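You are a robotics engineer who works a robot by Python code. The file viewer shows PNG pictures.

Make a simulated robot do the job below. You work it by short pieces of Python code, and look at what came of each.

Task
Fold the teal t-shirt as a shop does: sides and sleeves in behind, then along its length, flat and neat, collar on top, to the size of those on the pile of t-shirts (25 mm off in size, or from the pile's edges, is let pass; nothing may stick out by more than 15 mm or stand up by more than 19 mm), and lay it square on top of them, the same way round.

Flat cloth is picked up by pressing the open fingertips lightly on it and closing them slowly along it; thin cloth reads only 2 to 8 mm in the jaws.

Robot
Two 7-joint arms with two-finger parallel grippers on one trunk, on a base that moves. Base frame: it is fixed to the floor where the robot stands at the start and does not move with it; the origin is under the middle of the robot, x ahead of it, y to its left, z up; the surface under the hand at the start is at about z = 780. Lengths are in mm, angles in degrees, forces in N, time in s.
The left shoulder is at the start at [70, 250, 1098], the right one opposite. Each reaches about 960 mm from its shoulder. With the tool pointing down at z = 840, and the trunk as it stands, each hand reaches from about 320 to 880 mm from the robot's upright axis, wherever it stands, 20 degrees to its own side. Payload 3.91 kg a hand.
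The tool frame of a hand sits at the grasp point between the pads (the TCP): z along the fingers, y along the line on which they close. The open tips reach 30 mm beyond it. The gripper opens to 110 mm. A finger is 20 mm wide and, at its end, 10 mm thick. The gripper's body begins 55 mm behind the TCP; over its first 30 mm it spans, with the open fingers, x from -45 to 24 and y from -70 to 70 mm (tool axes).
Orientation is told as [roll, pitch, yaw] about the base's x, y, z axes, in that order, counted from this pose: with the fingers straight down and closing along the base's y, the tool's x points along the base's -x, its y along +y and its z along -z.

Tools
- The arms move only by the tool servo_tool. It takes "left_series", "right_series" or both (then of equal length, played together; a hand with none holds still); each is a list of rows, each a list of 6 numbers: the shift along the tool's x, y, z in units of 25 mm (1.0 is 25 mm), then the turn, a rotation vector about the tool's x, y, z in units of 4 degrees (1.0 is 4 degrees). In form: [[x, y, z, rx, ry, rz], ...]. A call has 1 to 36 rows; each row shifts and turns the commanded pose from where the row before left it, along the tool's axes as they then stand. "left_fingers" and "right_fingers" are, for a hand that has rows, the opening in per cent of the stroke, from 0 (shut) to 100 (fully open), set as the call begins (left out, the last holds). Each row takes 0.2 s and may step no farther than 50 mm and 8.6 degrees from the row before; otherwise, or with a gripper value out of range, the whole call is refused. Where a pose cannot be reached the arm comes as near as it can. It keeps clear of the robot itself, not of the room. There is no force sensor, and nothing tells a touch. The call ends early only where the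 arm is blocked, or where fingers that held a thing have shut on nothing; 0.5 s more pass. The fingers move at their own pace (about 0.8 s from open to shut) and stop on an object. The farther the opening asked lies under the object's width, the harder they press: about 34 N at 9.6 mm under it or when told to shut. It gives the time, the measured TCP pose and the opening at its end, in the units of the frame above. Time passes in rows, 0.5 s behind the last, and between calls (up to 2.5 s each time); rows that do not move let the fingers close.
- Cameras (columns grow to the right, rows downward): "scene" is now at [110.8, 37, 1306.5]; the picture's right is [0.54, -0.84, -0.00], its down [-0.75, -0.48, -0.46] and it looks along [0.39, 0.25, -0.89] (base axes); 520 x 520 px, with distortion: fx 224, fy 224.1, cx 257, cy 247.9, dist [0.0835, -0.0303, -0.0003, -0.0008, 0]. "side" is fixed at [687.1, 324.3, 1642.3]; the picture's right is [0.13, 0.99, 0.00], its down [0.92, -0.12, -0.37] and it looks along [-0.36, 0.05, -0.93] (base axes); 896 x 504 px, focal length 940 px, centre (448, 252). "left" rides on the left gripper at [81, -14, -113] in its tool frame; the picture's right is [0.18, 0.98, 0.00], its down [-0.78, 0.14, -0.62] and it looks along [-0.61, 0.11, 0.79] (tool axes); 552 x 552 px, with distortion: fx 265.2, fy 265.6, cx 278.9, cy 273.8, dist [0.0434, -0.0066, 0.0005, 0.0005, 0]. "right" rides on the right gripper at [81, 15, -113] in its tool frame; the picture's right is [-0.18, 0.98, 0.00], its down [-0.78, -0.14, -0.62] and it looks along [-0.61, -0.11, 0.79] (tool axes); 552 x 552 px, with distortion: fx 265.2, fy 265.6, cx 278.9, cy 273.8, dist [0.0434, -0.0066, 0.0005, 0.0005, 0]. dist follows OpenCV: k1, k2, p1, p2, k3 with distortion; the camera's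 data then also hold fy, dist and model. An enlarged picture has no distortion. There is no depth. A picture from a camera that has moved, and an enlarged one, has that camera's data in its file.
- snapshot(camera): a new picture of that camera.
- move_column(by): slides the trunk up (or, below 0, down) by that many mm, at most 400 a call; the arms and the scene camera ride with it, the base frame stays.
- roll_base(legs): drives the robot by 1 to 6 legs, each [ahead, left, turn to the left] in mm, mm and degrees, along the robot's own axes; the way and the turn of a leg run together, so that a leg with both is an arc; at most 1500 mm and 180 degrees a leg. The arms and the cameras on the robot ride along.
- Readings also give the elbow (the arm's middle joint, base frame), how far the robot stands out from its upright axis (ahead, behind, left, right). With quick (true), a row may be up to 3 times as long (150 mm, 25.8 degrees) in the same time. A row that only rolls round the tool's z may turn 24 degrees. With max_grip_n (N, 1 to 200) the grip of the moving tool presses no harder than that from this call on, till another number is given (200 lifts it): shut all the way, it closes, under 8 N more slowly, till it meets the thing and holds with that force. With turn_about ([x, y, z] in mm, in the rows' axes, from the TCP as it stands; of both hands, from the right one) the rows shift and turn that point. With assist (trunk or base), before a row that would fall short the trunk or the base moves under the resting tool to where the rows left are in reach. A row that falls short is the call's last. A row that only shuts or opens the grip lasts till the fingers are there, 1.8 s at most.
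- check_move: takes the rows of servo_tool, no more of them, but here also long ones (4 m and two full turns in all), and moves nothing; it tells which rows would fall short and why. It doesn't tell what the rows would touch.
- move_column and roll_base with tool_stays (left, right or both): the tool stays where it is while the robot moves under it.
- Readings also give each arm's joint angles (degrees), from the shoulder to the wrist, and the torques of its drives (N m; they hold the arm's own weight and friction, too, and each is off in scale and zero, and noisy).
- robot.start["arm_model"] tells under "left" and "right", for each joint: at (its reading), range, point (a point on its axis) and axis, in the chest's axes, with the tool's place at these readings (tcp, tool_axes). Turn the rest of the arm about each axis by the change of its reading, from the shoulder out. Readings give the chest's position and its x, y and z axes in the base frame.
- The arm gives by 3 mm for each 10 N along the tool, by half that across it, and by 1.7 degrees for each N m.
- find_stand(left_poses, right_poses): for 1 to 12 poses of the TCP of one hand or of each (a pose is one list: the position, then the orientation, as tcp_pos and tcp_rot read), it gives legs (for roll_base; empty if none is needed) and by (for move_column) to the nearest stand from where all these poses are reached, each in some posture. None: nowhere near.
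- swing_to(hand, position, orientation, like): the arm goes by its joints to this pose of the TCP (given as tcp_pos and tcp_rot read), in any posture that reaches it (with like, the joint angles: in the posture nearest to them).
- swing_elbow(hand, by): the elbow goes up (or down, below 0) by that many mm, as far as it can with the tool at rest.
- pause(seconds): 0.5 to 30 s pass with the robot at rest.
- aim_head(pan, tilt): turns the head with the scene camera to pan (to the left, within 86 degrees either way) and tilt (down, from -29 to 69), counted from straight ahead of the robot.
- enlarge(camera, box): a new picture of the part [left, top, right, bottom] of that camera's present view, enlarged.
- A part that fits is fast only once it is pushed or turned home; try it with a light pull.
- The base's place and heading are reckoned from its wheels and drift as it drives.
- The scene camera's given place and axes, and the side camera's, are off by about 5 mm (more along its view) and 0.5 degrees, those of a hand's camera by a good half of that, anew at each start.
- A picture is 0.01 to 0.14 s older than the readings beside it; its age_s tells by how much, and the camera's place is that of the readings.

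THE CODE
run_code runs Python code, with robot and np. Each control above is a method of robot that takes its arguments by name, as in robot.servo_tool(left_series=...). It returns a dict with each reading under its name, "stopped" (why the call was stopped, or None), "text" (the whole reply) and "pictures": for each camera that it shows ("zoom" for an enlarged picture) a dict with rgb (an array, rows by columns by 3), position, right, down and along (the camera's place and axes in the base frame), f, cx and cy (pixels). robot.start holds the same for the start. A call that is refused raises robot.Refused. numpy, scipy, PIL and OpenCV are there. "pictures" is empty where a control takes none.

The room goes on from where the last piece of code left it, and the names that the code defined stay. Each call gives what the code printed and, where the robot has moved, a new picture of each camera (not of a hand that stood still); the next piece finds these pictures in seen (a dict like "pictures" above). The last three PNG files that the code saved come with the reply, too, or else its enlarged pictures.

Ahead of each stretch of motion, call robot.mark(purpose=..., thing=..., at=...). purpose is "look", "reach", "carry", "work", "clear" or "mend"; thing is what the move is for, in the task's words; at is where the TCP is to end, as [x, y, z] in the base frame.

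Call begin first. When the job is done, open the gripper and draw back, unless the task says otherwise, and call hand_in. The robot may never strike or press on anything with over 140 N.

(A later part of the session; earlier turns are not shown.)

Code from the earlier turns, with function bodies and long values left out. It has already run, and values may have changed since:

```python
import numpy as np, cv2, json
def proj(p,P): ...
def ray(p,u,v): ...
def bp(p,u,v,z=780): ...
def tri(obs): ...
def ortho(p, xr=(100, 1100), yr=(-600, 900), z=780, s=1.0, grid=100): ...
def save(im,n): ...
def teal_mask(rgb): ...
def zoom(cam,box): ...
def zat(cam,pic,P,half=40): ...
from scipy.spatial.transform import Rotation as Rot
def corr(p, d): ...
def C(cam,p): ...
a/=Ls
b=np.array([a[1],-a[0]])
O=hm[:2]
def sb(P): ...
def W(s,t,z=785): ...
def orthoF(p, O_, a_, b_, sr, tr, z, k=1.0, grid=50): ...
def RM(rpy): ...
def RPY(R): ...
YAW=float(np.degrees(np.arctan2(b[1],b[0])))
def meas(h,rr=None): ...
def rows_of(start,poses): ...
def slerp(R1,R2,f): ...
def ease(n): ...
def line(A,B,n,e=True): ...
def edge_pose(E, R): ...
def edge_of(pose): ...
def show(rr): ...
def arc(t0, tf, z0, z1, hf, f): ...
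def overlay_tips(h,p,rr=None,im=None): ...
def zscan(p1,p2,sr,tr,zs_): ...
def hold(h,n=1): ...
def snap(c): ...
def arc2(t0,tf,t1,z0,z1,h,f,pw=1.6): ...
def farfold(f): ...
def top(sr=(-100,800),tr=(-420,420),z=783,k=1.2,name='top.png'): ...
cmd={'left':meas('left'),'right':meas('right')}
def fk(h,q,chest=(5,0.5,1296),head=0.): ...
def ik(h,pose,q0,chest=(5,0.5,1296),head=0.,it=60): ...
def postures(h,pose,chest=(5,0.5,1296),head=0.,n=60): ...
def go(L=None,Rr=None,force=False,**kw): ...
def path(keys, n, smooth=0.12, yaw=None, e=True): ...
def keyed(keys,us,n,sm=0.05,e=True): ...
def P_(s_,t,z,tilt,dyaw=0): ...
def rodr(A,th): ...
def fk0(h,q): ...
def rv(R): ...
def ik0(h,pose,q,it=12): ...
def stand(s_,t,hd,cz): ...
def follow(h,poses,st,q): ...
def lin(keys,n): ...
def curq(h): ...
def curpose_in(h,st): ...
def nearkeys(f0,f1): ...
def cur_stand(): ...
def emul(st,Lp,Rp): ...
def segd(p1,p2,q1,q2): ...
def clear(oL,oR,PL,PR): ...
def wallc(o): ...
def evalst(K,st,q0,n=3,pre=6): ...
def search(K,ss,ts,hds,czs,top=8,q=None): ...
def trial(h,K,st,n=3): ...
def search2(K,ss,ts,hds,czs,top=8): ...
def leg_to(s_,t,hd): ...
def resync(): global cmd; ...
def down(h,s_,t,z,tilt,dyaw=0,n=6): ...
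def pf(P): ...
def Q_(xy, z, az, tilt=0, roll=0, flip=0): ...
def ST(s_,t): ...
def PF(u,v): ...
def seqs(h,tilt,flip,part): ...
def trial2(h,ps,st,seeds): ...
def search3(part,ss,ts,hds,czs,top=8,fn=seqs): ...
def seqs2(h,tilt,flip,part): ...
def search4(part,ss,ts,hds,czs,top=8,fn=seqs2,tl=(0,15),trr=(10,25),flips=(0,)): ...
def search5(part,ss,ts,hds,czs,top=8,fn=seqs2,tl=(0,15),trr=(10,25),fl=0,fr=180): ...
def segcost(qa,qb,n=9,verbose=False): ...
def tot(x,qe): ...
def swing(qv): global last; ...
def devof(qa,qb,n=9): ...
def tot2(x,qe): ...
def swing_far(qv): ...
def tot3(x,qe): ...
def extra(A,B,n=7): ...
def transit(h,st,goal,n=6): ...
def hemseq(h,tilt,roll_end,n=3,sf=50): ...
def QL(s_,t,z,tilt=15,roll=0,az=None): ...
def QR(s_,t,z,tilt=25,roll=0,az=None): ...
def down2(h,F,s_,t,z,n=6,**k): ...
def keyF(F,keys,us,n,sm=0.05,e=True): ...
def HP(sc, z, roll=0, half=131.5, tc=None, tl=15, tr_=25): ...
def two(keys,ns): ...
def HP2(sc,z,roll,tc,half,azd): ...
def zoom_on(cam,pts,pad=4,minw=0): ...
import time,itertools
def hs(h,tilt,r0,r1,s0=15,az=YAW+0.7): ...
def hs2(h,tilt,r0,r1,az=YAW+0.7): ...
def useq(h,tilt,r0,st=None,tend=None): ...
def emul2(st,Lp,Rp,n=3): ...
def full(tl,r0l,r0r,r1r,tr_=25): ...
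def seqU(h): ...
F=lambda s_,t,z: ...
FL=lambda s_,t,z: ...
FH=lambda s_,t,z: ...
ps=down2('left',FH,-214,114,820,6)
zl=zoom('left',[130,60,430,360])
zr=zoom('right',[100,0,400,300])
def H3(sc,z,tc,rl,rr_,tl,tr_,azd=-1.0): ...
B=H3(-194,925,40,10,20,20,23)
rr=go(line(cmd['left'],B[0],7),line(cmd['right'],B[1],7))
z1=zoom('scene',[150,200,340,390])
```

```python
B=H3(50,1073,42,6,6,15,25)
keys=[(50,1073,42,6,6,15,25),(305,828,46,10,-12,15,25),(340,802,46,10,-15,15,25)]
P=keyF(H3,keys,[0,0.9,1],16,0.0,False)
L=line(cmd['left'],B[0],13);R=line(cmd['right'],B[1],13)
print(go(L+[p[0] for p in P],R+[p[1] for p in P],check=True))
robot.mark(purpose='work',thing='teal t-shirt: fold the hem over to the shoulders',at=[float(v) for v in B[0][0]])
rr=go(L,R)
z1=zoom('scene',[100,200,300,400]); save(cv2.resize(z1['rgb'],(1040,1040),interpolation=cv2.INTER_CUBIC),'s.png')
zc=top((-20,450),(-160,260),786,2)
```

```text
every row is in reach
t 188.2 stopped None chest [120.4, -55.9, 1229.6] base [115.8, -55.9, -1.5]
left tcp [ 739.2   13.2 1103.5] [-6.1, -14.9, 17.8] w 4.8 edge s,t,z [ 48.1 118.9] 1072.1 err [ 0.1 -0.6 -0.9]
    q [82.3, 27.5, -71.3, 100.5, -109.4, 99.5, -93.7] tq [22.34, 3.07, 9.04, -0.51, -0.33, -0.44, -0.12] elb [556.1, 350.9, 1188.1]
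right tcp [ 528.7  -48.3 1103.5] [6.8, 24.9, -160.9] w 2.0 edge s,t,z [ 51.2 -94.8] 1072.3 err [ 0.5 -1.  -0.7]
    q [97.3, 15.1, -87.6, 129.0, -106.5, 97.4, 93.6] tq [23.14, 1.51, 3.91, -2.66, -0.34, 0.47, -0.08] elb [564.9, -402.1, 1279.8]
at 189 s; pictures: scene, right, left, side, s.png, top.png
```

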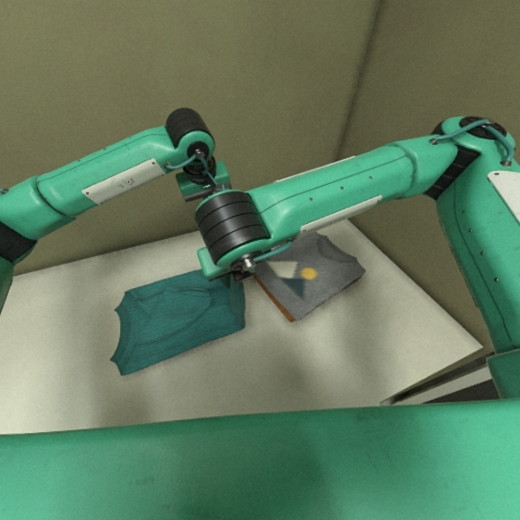

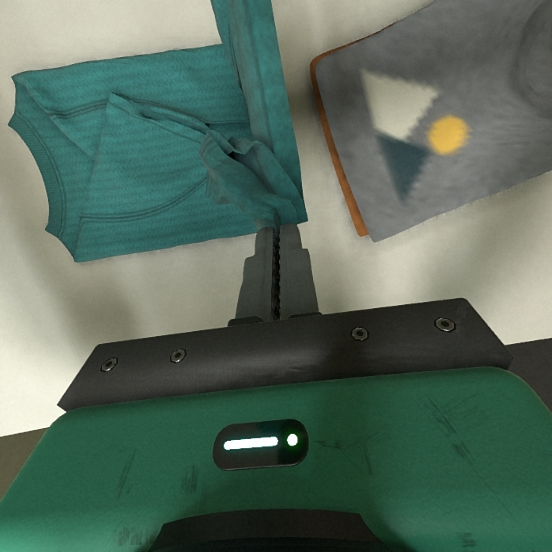

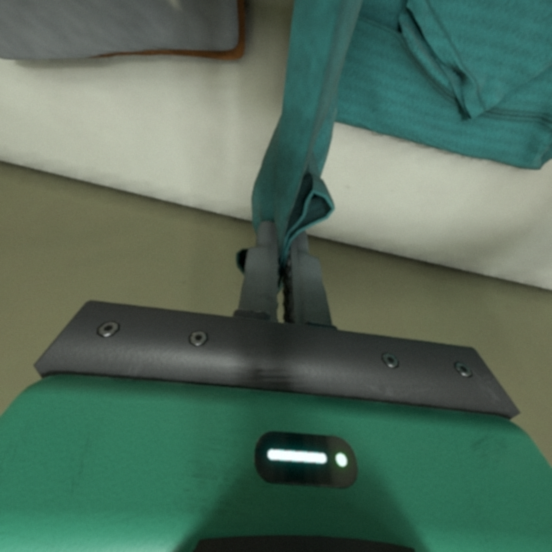

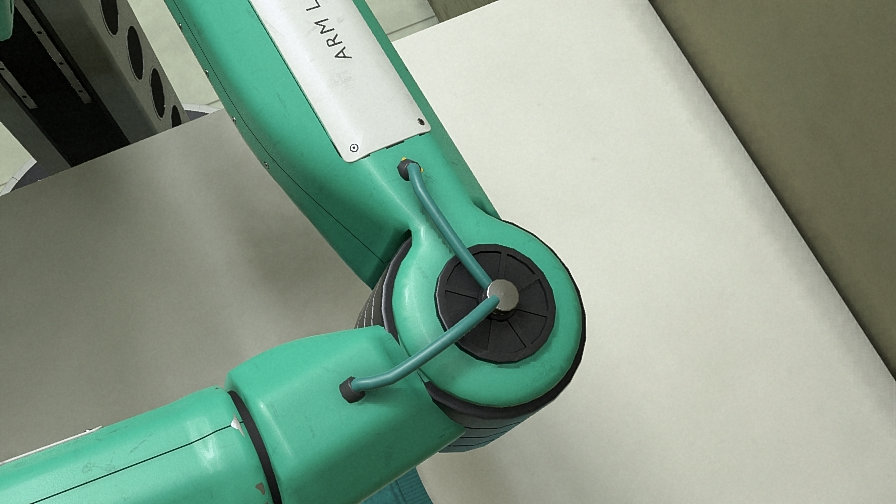

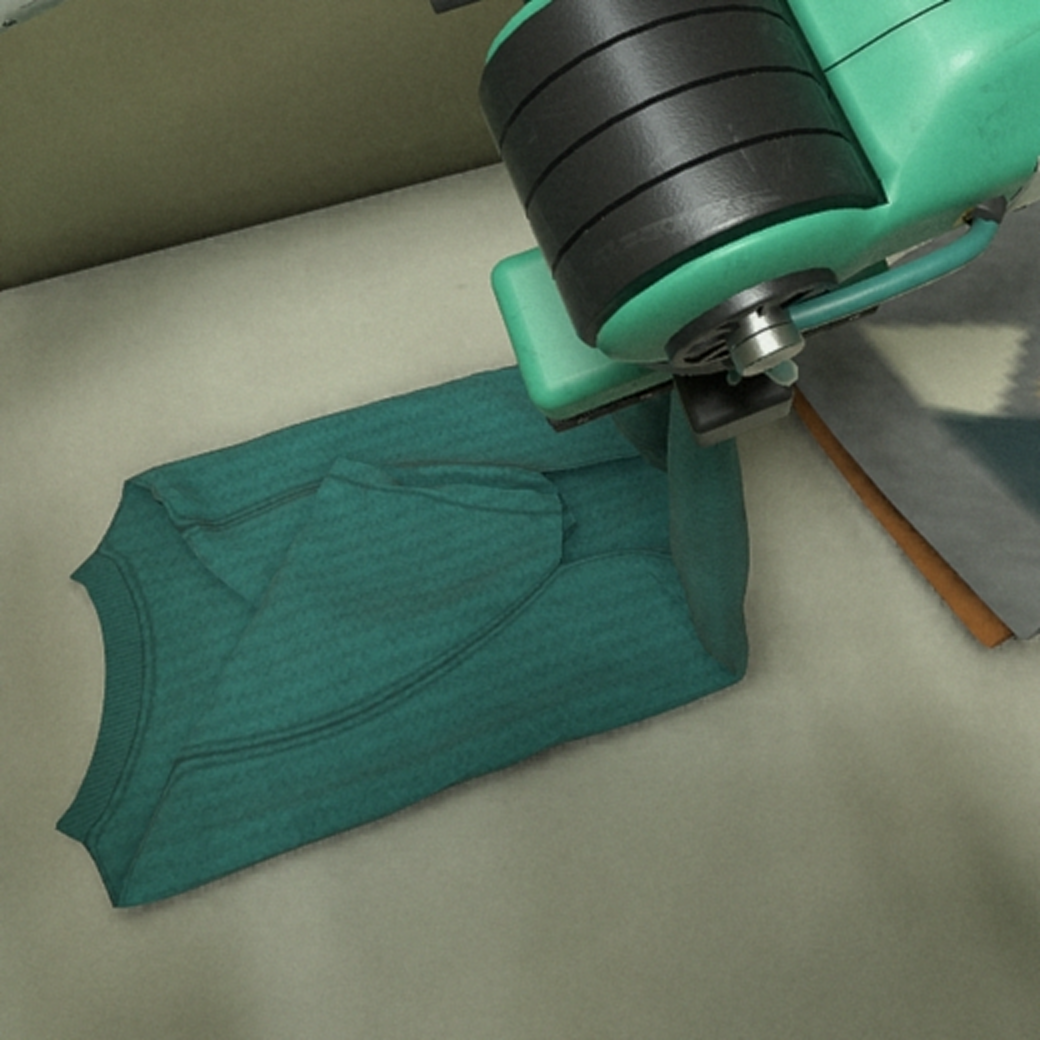

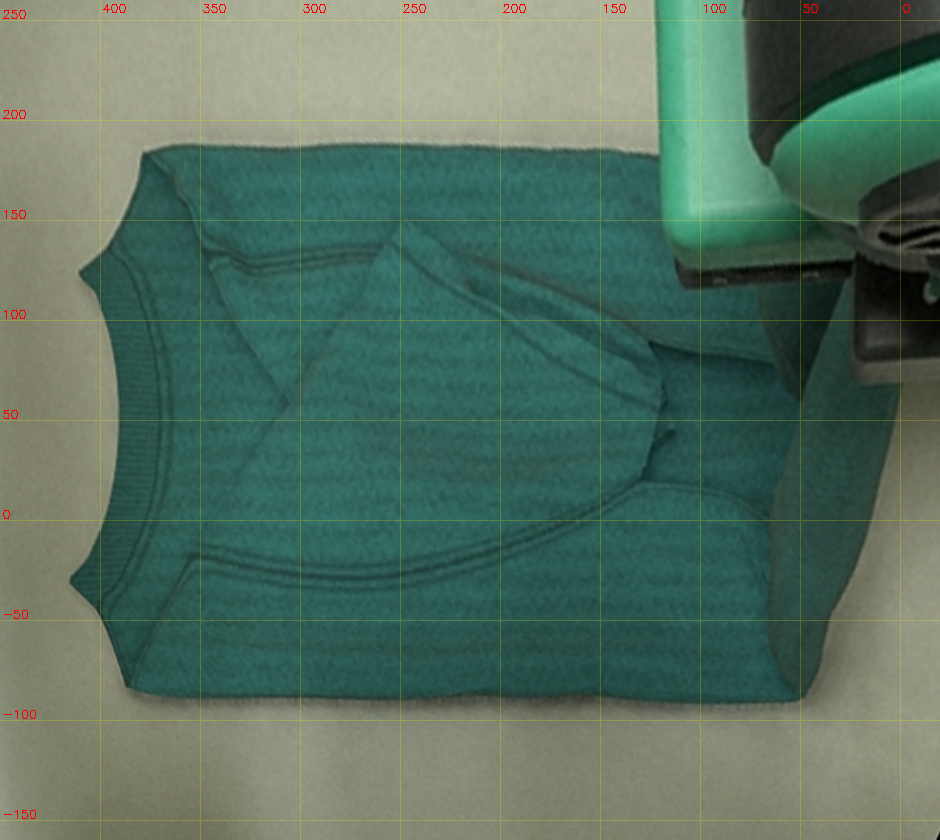

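```python
B=H3(302,830,46,10,-12,15,25)
L=line(cmd['left'],B[0],17);R=line(cmd['right'],B[1],17)
o=follow('left',L+[H3(345,802,46,10,-15,15,25)[0]],cur_stand(),curq('left')); print('wall',wallc(o))
robot.mark(purpose='work',thing='teal t-shirt: fold the hem over to the shoulders',at=[float(v) for v in B[0][0]])
rr=go(L,R)
pl=C('left',snap('left'));pr=C('right',snap('right'))
save(orthoF(pl,O,a,b,(0,460),(-130,260),795,2,50),'l.png')
save(orthoF(pr,O,a,b,(0,460),(-130,260),795,2,50),'r.png')
zc=top((0,460),(-130,260),795,2)
```

```text
wall 60.466357358492246
t 192.6 stopped None chest [119.2, -53.9, 1230.6] base [115.8, -55.9, -1.5]
left tcp [668.  257.4 860.5] [-9.9, -14.9, 18.9] w 4.8 edge s,t,z [300.4 123. ] 829.4 err [ 0.  -0.5 -0.6]
    q [54.3, 63.5, -75.9, 112.1, -122.7, 64.8, -108.7] tq [14.58, 12.34, 8.31, 1.48, -0.25, -0.49, -0.02] elb [361.9, 537.1, 1121.1]
right tcp [460.4 184.1 860.1] [-13.0, 24.4, -169.0] w 2.0 edge s,t,z [303.2 -91.4] 829.3 err [-0.  -1.2 -0.6]
    q [70.0, -13.2, -108.0, 100.8, -139.7, 76.5, 109.0] tq [19.98, -3.2, 4.63, 2.45, -0.32, 0.19, -0.1] elb [541.1, -206.8, 1092.9]
at 193 s; pictures: scene, right, left, side, l.png, r.png, top.png
```

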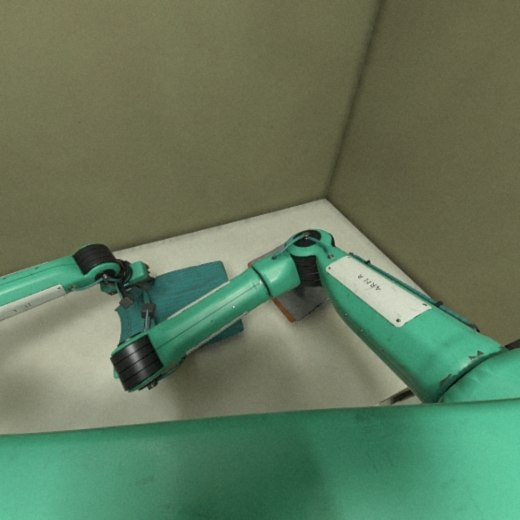

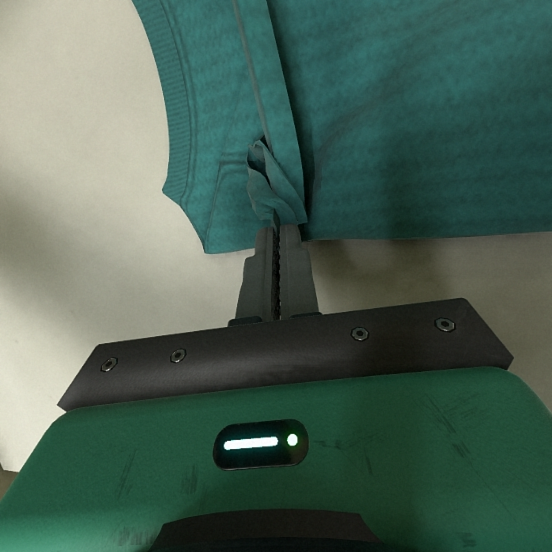

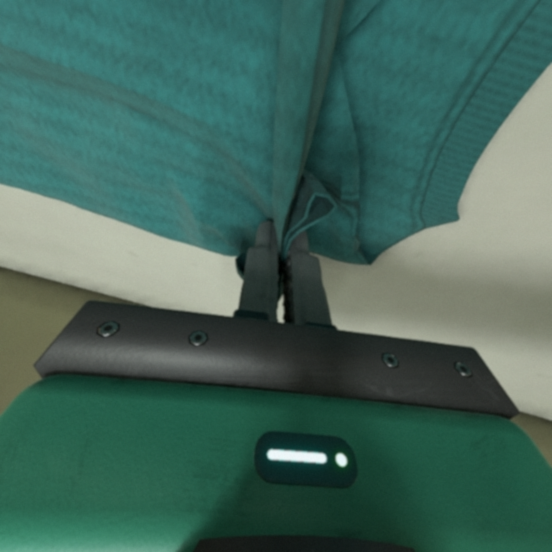

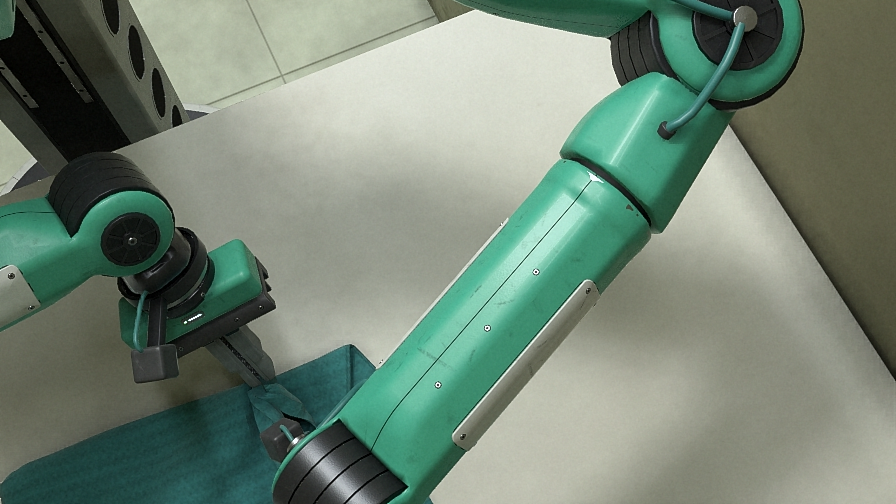

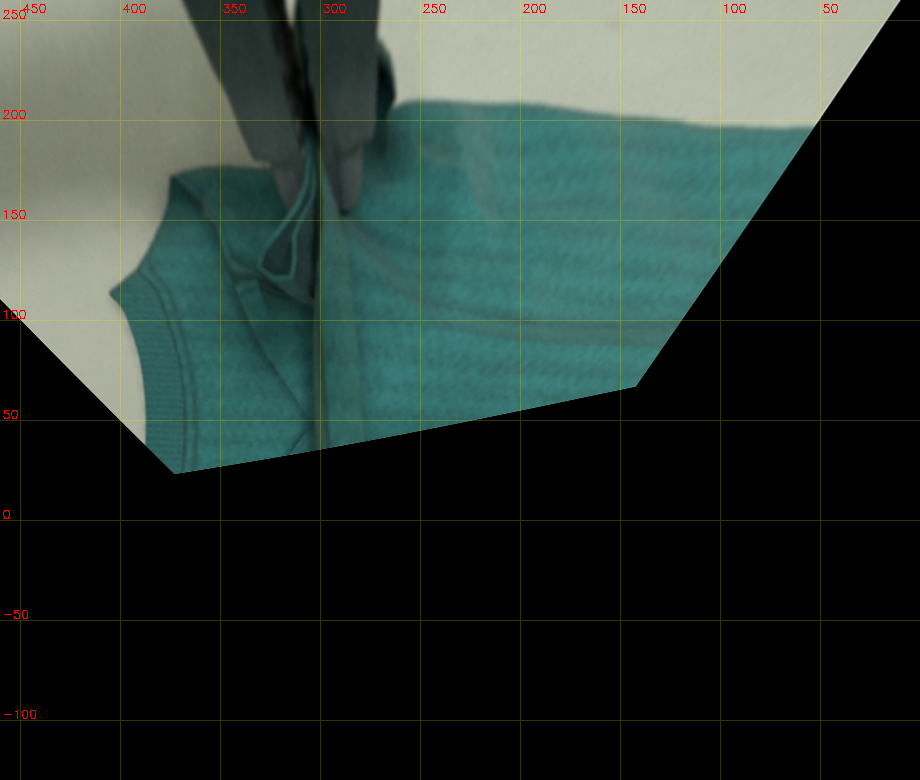

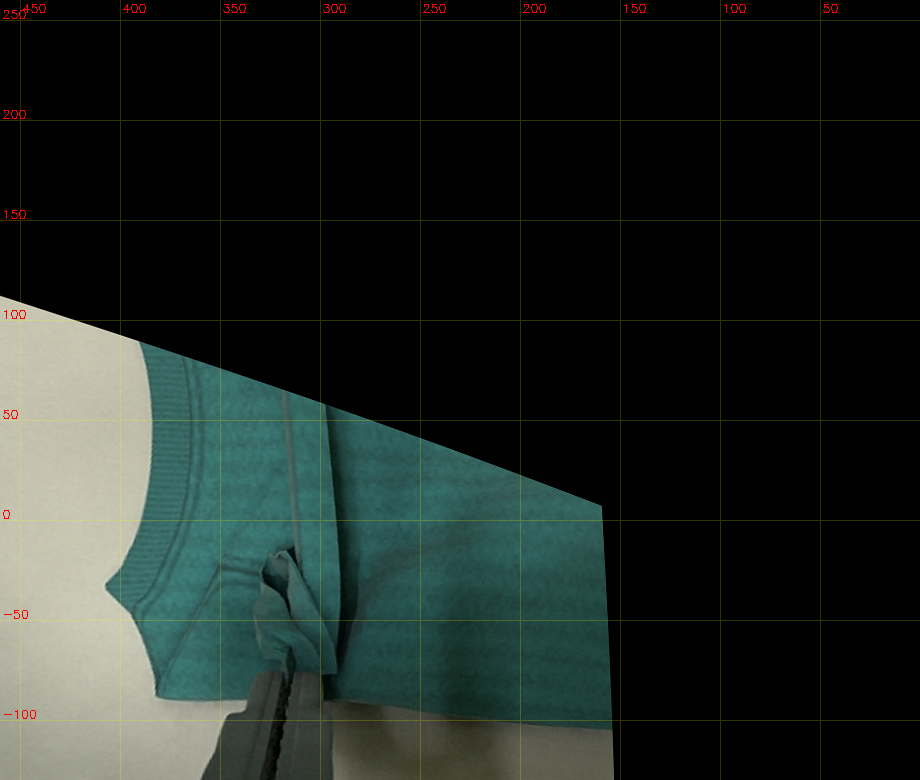

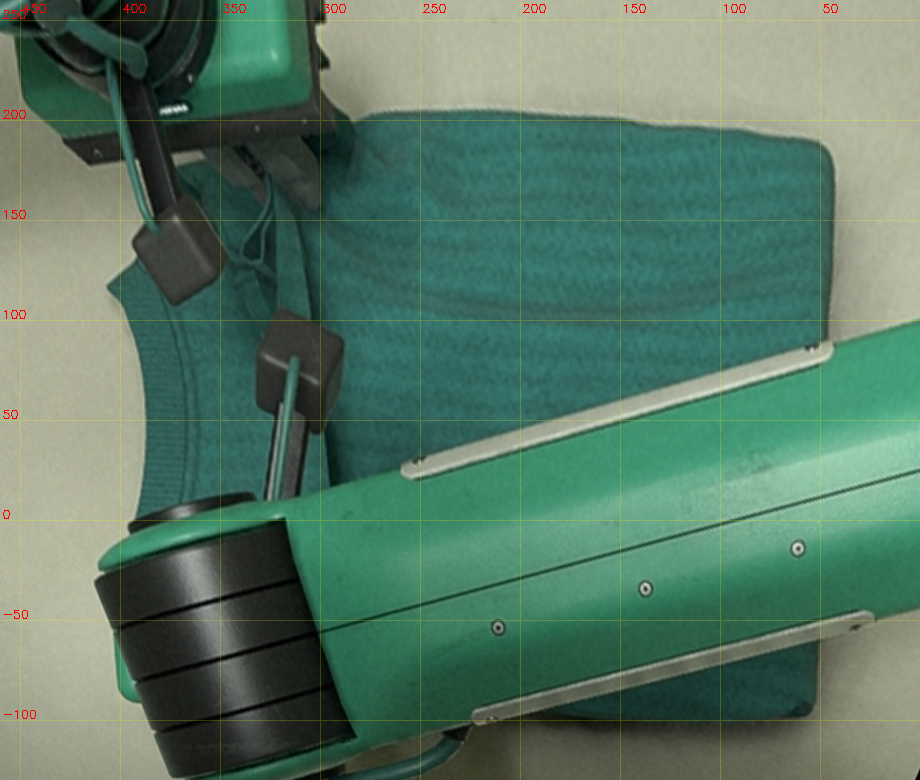

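```python
B=H3(337,804,47,14,-12,15,25)
robot.mark(purpose='work',thing='teal t-shirt: lay the hem on the shoulders',at=[float(v) for v in B[0][0]])
rr=go(line(cmd['left'],B[0],5),line(cmd['right'],B[1],5))
pl=C('left',snap('left'));pr=C('right',snap('right'))
save(orthoF(pl,O,a,b,(0,460),(-130,260),795,2,50),'l.png')
zc=top((0,460),(-130,260),795,2)
```

```text
t 194.7 stopped None chest [118.9, -53.4, 1230.6] base [115.8, -55.9, -1.5]
left tcp [658.4 292.5 834.2] [-14.5, -14.5, 20.1] w 4.8 edge s,t,z [334.4 124. ] 803.6 err [ 0.4 -1.2 -0.4]
    q [50.1, 68.2, -75.9, 109.9, -120.1, 54.2, -113.6] tq [12.99, 15.15, 7.92, 1.06, -0.29, -0.53, -0.05] elb [330.8, 553.0, 1128.1]
right tcp [450.8 218.1 834.4] [-12.9, 24.5, -169.0] w 2.0 edge s,t,z [338.5 -90.5] 803.6 err [-0.3 -0.9 -0.3]
    q [66.6, -18.0, -109.8, 93.5, -141.1, 74.8, 108.4] tq [19.1, -3.94, 4.42, 3.07, -0.31, 0.05, -0.08] elb [523.0, -175.2, 1075.9]
at 195 s; pictures: scene, right, left, side, l.png, top.png
```

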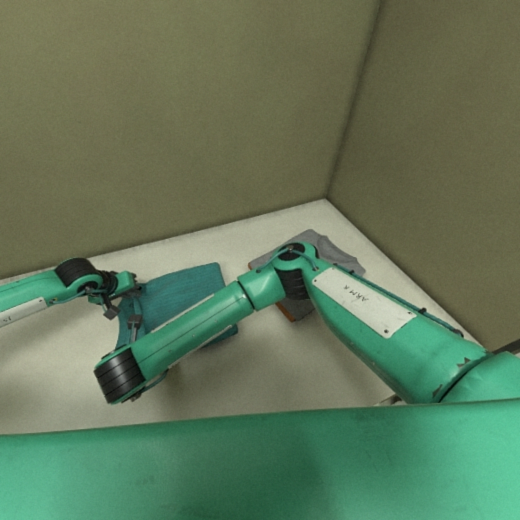

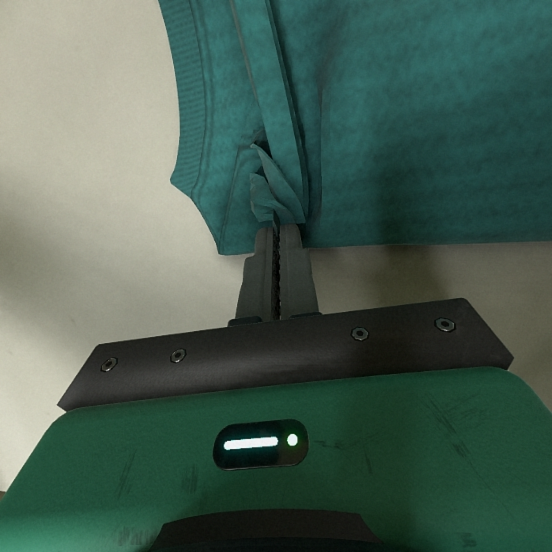

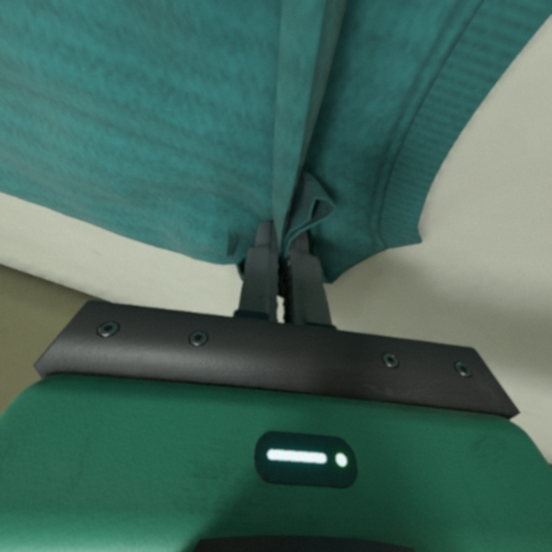

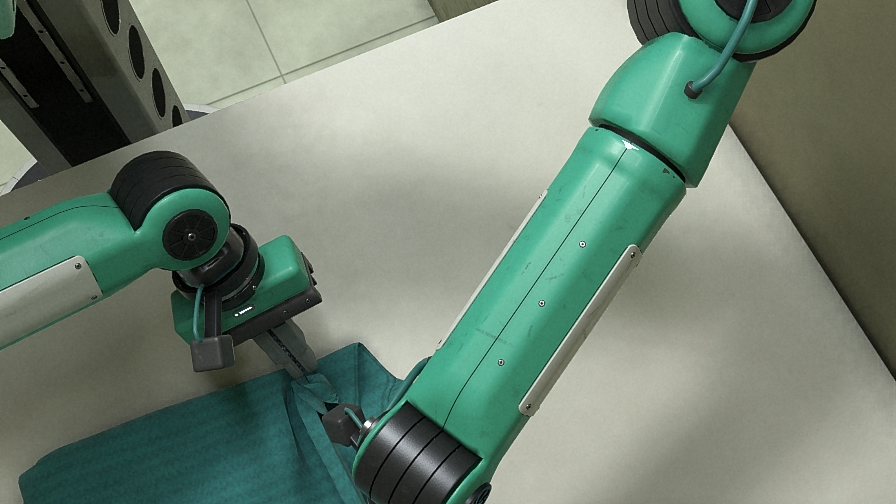

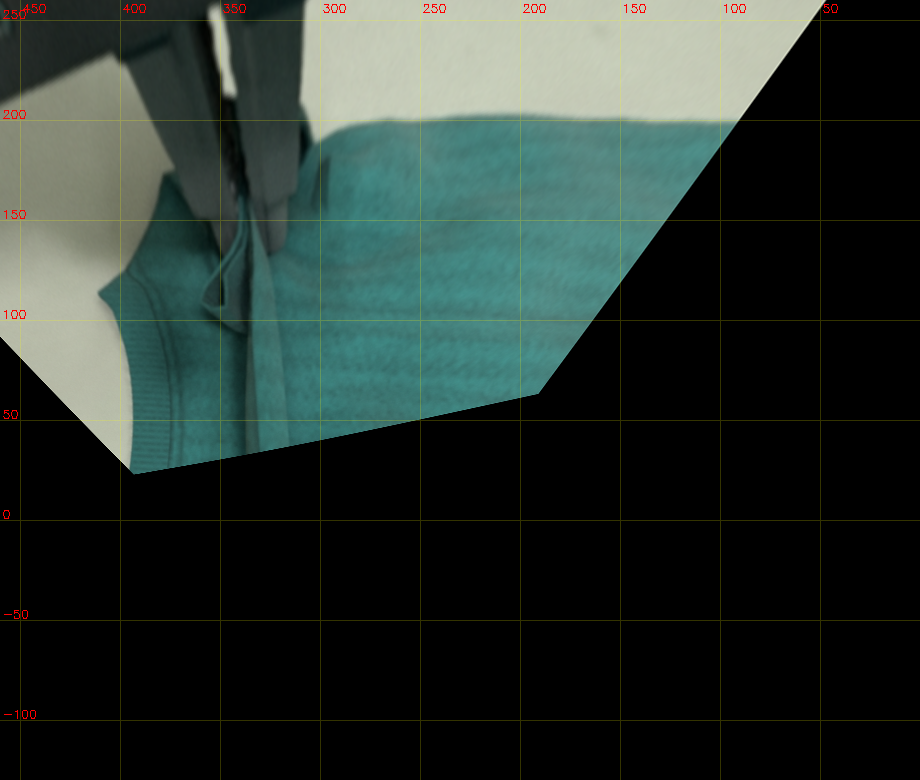

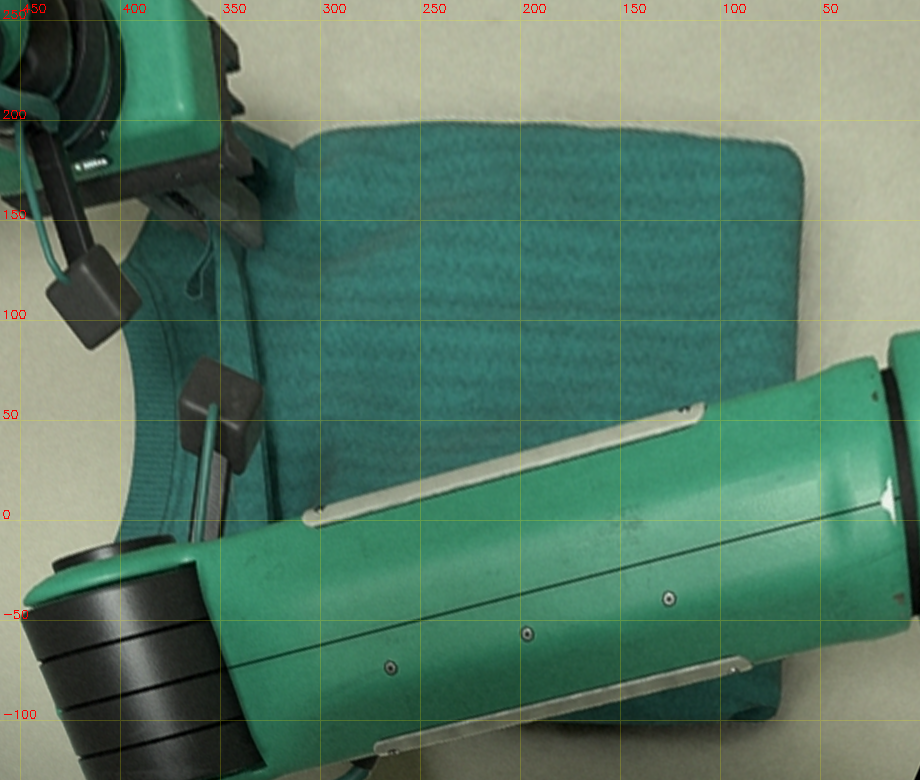

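```python
A=H3(343,806,47,14,-12,15,25); U=H3(345,860,47,12,-10,15,25)
BL=QL(150,165,930,8,0,YAW-1.5); BR=QR(150,-95,930,20,0,YAW-1.5)
robot.mark(purpose='clear',thing='teal t-shirt: let go of the hem',at=[float(v) for v in BL[0]])
rr=go(line(cmd['left'],A[0],2,False),line(cmd['right'],A[1],2,False),lf=40,rf=40,quiet=True)
rr=go(line(A[0],U[0],3,False)+line(U[0],BL,8),line(A[1],U[1],3,False)+line(U[1],BR,8))
pl=C('left',snap('left'));pr=C('right',snap('right'));ps=C('side',snap('side'))
save(orthoF(pl,O,a,b,(0,460),(-130,260),795,2,50),'l.png')
save(orthoF(pr,O,a,b,(0,460),(-130,260),795,2,50),'r.png')
zc=top((0,460),(-130,260),795,2)
```

```text
t 198.9 stopped None chest [120.3, -55.2, 1231.0] base [115.8, -55.9, -1.5]
left tcp [759.2 121.7 961.3] [0.2, -7.9, 16.0] w 43.9 edge s,t,z [149.3 166.2] 930.2 err [ 1.4 -0.4  0.2]
    q [71.6, 37.4, -75.7, 95.1, -112.1, 91.7, -107.5] tq [20.97, 5.82, 8.4, 0.53, -0.27, -0.39, -0.06] elb [511.0, 412.0, 1132.1]
right tcp [503.9  42.6 961.9] [-0.3, 20.0, -164.3] w 44.2 edge s,t,z [148.9 -94.4] 930.3 err [ 0.9 -1.   0.3]
    q [82.0, 3.1, -98.6, 118.5, -121.4, 89.2, 100.1] tq [23.31, -0.09, 4.16, 0.53, -0.35, 0.53, -0.07] elb [575.1, -319.0, 1172.1]
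at 199 s; pictures: scene, right, left, side, l.png, r.png, top.png
```

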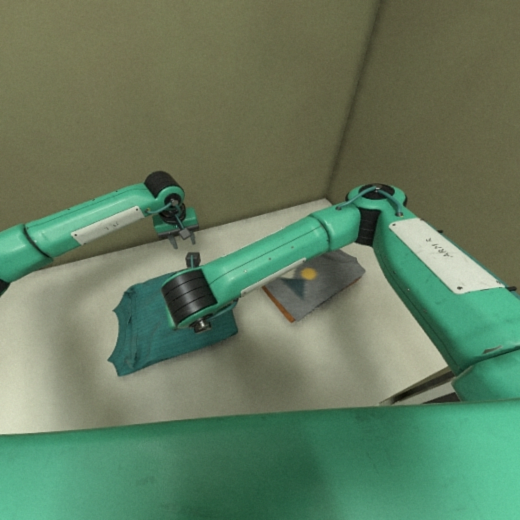

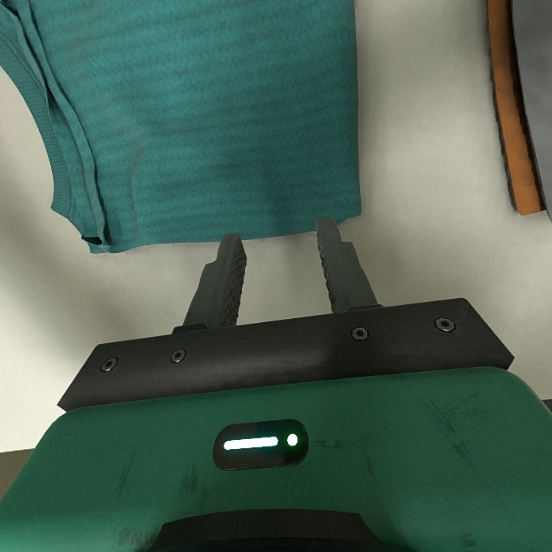

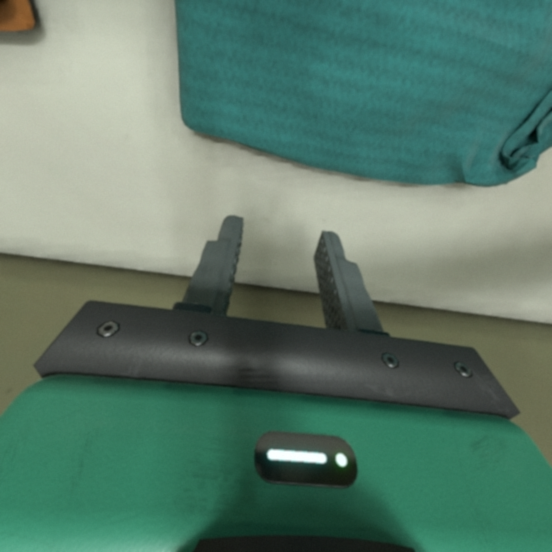

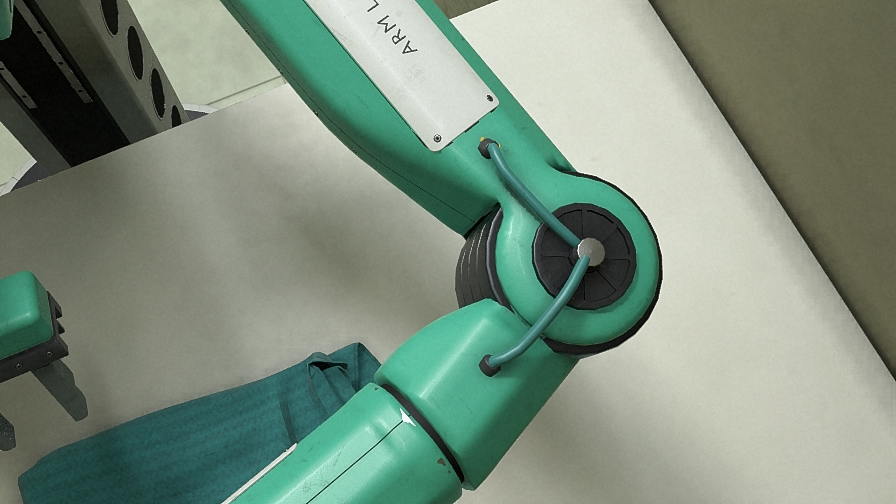

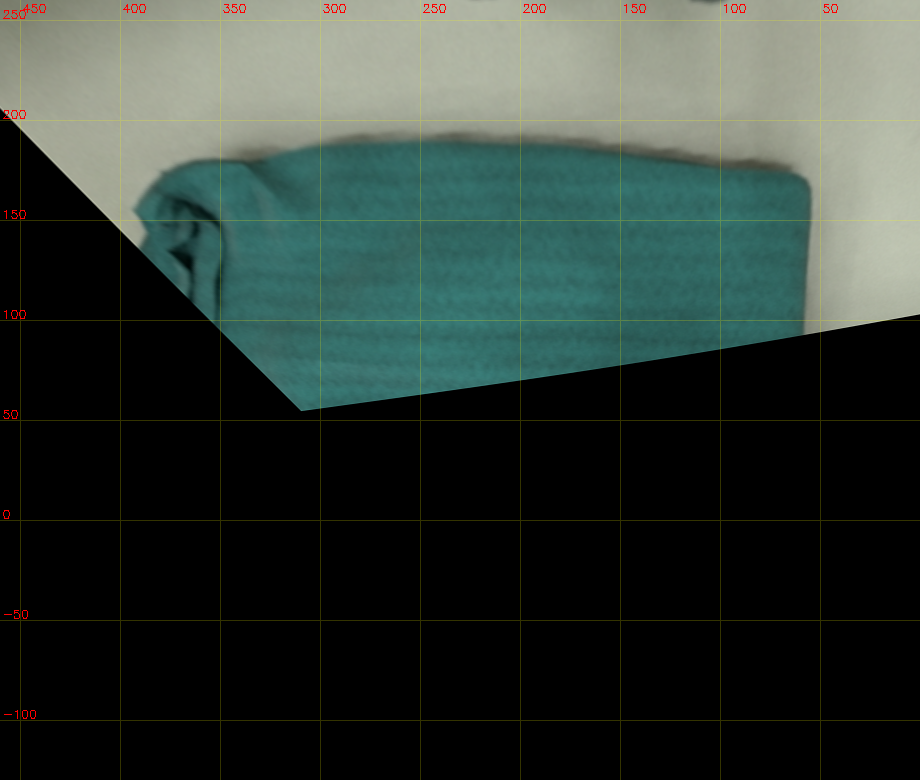

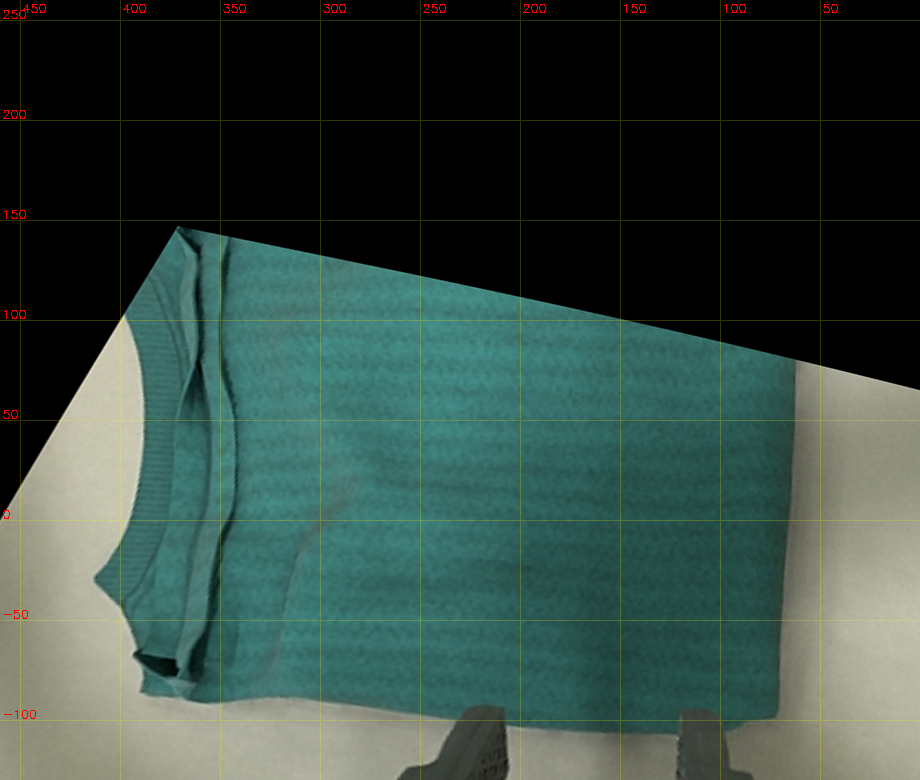

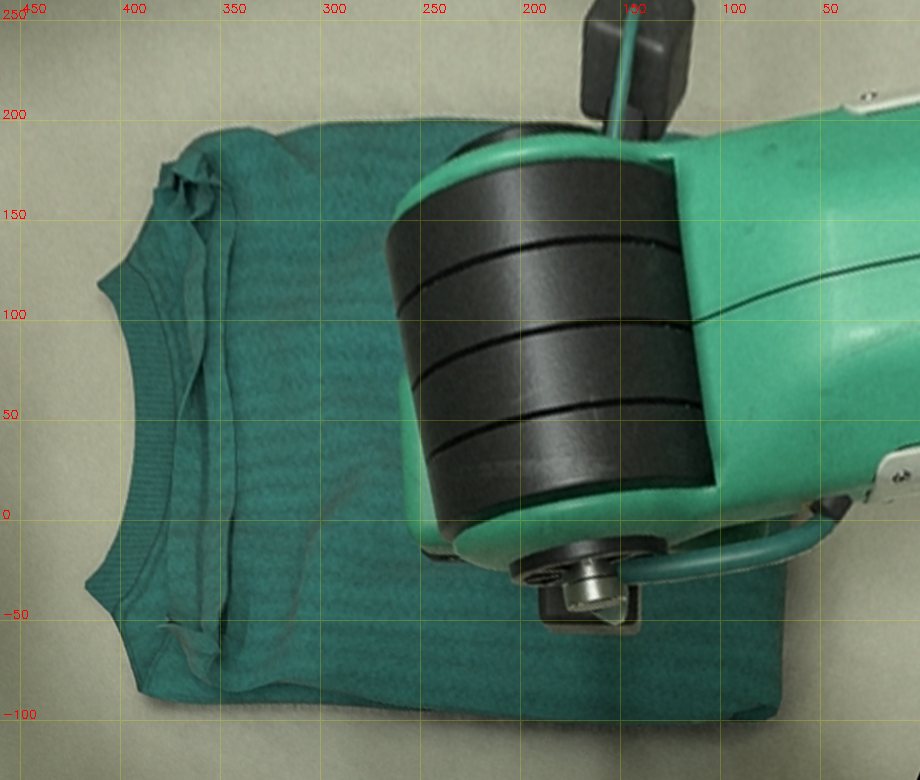

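```python
AZP=YAW-3.0
def send(t): return 63.5-(t-38)*np.tan(np.radians(3.2))
def fin_seq(h,tilt,flip,half=77,rfar=20,rfin=35,u0=-240,part='all'):
    sg=1 if h=='left' else -1; tc=38+half*sg; off=-9*min(1,tilt/3)
    cp=Q_(ST(send(tc)+18,tc+off),785,AZP,tilt,-12,flip); up=Q_(ST(send(tc)-10,tc+off),1165,AZP+2,tilt,3,flip)
    far=Q_(PF(u0,2+half*sg+off),1165,30,tilt,rfar,flip); fin=Q_(PF(135,2+half*sg+off),842,30,tilt,rfin,flip)
    K={'all':[cp,up,far,fin],'lay':[up,far,fin]}[part]; ps=[K[0]]
    for A,B in zip(K[:-1],K[1:]): ps+=line(A,B,3,False)
    return ps
def srch(ss,ts,hds,czs,part='all',tl=(0,10),trr=(25,35),fls=(0,180),top_=12):
    out=[]
    for s_,t,hd,cz in itertools.product(ss,ts,hds,czs):
        st=stand(s_,t,hd,cz); cand={}
        for h in ('left','right'):
            cand[h]=[]
            for tilt in (tl if h=='left' else trr):
              for flip in (fls if h=='left' else (180,)):
                for rfar in (15,28):
                    ps=fin_seq(h,tilt,flip,rfar=rfar,part=part); q=curq(h).copy()
                    if h=='left' and flip: q[6]+=180
                    for o,m in trial2(h,ps,st,[q]):
                        wc=wallc(o)
                        if wc>-5: cand[h].append((min(m*4,wc+10),o,m,wc,ps,tilt,flip,rfar))
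            if not cand[h]: break
        else:
            for A in cand['left']:
                for B in cand['right']:
                    cl=clear(A[1],B[1],A[4],B[4])
                    out.append((round(min(A[0],B[0],cl+15)),round(A[2]),round(B[2]),round(cl),round(min(A[3],B[3])),(s_,t,hd,cz),A[5:],B[5:]))
    out.sort(key=lambda r_:-r_[0]); print(len(out))
    for r_ in out[:top_]: print(r_)
    return out
t0=time.time(); res=srch((110,150,190),(-480,-510),(-40,-48,-55,-62),(1230,1280)); print(time.time()-t0)
```

```text
600
(28, 8, 7, 56, 90, (190, -510, -48, 1280), (10, 0, 28), (25, 180, 28))
(28, 8, 7, 56, 90, (190, -510, -48, 1280), (10, 180, 28), (25, 180, 28))
(27, 9, 7, 74, 53, (150, -510, -48, 1280), (0, 0, 28), (25, 180, 15))
(27, 9, 7, 75, 56, (150, -510, -48, 1280), (0, 0, 28), (25, 180, 28))
(27, 9, 7, 74, 53, (150, -510, -48, 1280), (0, 180, 28), (25, 180, 15))
(27, 9, 7, 75, 56, (150, -510, -48, 1280), (0, 180, 28), (25, 180, 28))
(27, 9, 7, 55, 53, (150, -510, -48, 1280), (10, 0, 28), (25, 180, 15))
(27, 9, 7, 56, 56, (150, -510, -48, 1280), (10, 0, 28), (25, 180, 28))
(27, 9, 7, 55, 53, (150, -510, -48, 1280), (10, 180, 28), (25, 180, 15))
(27, 9, 7, 56, 56, (150, -510, -48, 1280), (10, 180, 28), (25, 180, 28))
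(26, 8, 6, 55, 59, (190, -510, -48, 1280), (10, 0, 28), (25, 180, 15))
(26, 8, 6, 55, 59, (190, -510, -48, 1280), (10, 180, 28), (25, 180, 15))
4.04835319519043
at 199 s; pictures: none, as the robot has not moved
```

```python
for r_ in [r for r in res if r[5][3]==1230][:6]: print(r_)
def emul3(st,Lp,Rp,n=4):
    H,c=st; Hc,cc=cur_stand(); f=lambda P:(Hc@H.T@(P[0]-c)+cc,Hc@H.T@P[1])
    L=[f(p) for p in Lp]; R=[f(p) for p in Rp]
    # left rolls about its own z first if flipped
    A=cmd['left']; dR=Rot.from_matrix(A[1].T@L[0][1]).as_rotvec()
    if np.degrees(np.linalg.norm(dR))>100:
        for sgn in (1,-1):
            m=(0.5*(A[0]+L[0][0]),A[1]@Rot.from_euler('z',sgn*100,degrees=True).as_matrix())
            q=follow('left',line(A,m,3,False),cur_stand(),curq('left'))[-1][0]
            if q[6]>curq('left')[6]: break
        tl=line(A,m,n//2,False)+line(m,L[0],n-n//2,False)
    else: tl=line(A,L[0],n,False)
    return go(tl+L[1:],line(cmd['right'],R[0],n,False)+R[1:],check=True)
def seqh(h,tilt,flip,**k):
    ps=fin_seq(h,tilt,flip,**k); hov=(ps[0][0]+np.array([0,0,90.]),ps[0][1]); return [hov]+ps
for stt in [(170,-505,-48,1280),(150,-505,-48,1280),(170,-505,-48,1231),(150,-490,-50,1231),(190,-490,-48,1231),(170,-490,-48,1260)]:
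    for tl,fl in ((5,180),(3,0)):
        L=seqh('left',tl,fl,rfar=24); R=seqh('right',25 if fl else 35,180,rfar=24)
        try: t=emul3(stand(*stt),L,R)
        except Exception as e: t=str(e)
        print(stt,tl,fl,t[:170])
```

```text
(12, 3, 7, 55, 53, (150, -510, -48, 1230), (10, 0, 28), (25, 180, 15))
(12, 3, 7, 56, 55, (150, -510, -48, 1230), (10, 0, 28), (25, 180, 28))
(12, 3, 7, 55, 53, (150, -510, -48, 1230), (10, 180, 28), (25, 180, 15))
(12, 3, 7, 56, 55, (150, -510, -48, 1230), (10, 180, 28), (25, 180, 28))
(12, 3, 8, 74, 59, (190, -480, -55, 1230), (0, 0, 28), (25, 180, 15))
(12, 3, 8, 75, 101, (190, -480, -55, 1230), (0, 0, 28), (25, 180, 28))
(170, -505, -48, 1280) 5 180 every row is in reach
(170, -505, -48, 1280) 3 0 every row is in reach
(150, -505, -48, 1280) 5 180 every row is in reach
(150, -505, -48, 1280) 3 0 every row is in reach
(170, -505, -48, 1231) 5 180 every row is in reach
(170, -505, -48, 1231) 3 0 every row is in reach
(150, -490, -50, 1231) 5 180 every row is in reach
(150, -490, -50, 1231) 3 0 every row is in reach
(190, -490, -48, 1231) 5 180 left hand would fall short: row 11 (row 11: the arm is stretched; short by 5.0 mm and 0.0 degrees; another posture of the arm reaches the last pose; with assist the robot
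(190, -490, -48, 1231) 3 0 left hand would fall short: row 11 (row 11: the arm is stretched; short by 8.0 mm and 0.0 degrees; another posture of the arm reaches the last pose; with assist the robot
(170, -490, -48, 1260) 5 180 every row is in reach
(170, -490, -48, 1260) 3 0 every row is in reach
at 199 s; pictures: scene, side
```

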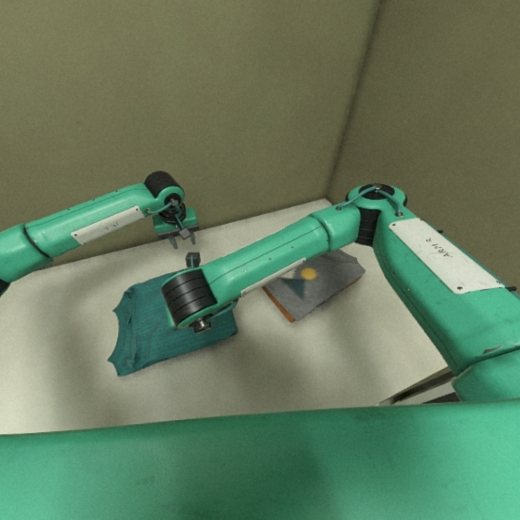

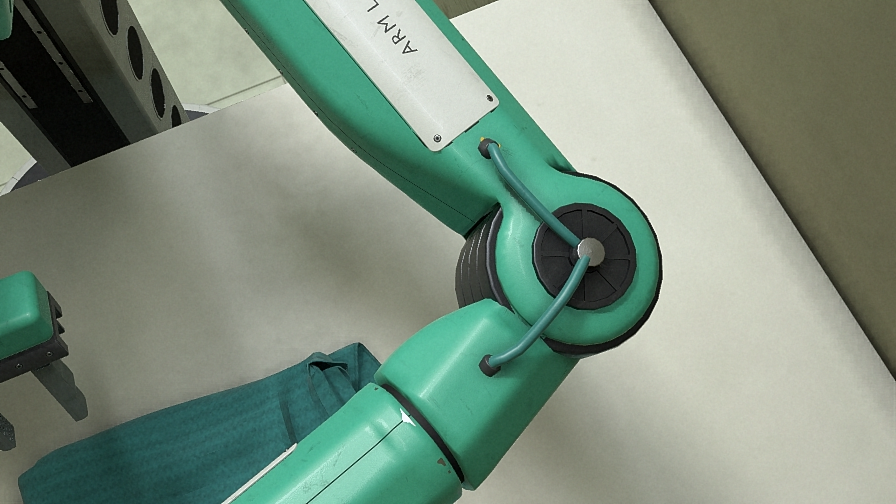

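```python
TL,TR=3,33
def PL(s_,t,z,roll=-12,az=AZP): return Q_(ST(s_,t),z,az,TL,roll,0)
def PR(s_,t,z,roll=-12,az=AZP): return Q_(ST(s_,t),z,az,TR,roll,180)
BL=PL(send(112)+12,106,868); BR=PR(send(-38)+12,-40,868)
robot.mark(purpose='reach',thing='teal t-shirt: its closed end',at=[float(v) for v in BL[0]])
rr=go(line(cmd['left'],BL,7),line(cmd['right'],BR,7),lf=44,rf=44,quiet=True)
leg=leg_to(160,-502,-48); print(leg)
last=robot.roll_base(legs=[leg],tool_stays='both'); show(last); resync()
pl=C('left',snap('left'));pr=C('right',snap('right'))
save(orthoF(pl,O,a,b,(-100,300),(-130,220),790,2.4,50),'l.png')
save(orthoF(pr,O,a,b,(-100,300),(-130,220),790,2.4,50),'r.png')
```

```text
[-0.7056448458072675, -11.495964389754024, -29.34625862540705]
t 206.2 stopped None chest [116.2, -66.7, 1231.1] base [112.5, -67.3, -30.4]
left tcp [729.9  28.8 897.3] [12.0, -2.7, 14.1] w 49.0 edge s,t,z [ 75.6 108.9] 867.5 err [ 1.1  4.9 -0.5]
    q [61.8, 65.3, -78.2, 110.9, -108.7, 93.2, -89.5] tq [13.51, 11.97, 7.92, 0.69, -0.08, -0.02, -0.09] elb [619.0, 336.9, 1148.0]
right tcp [571.4 -12.1 897.5] [-14.1, 32.2, -172.9] w 48.3 edge s,t,z [ 82.6 -38.7] 867.6 err [ 0.5  3.1 -0.4]
    q [74.5, -10.2, -105.6, 99.9, -138.4, 60.7, 82.9] tq [22.06, -1.97, 4.95, 1.57, -0.39, 0.0, -0.1] elb [415.0, -430.0, 1122.0]
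at 206 s; pictures: scene, right, left, side, l.png, r.png
```

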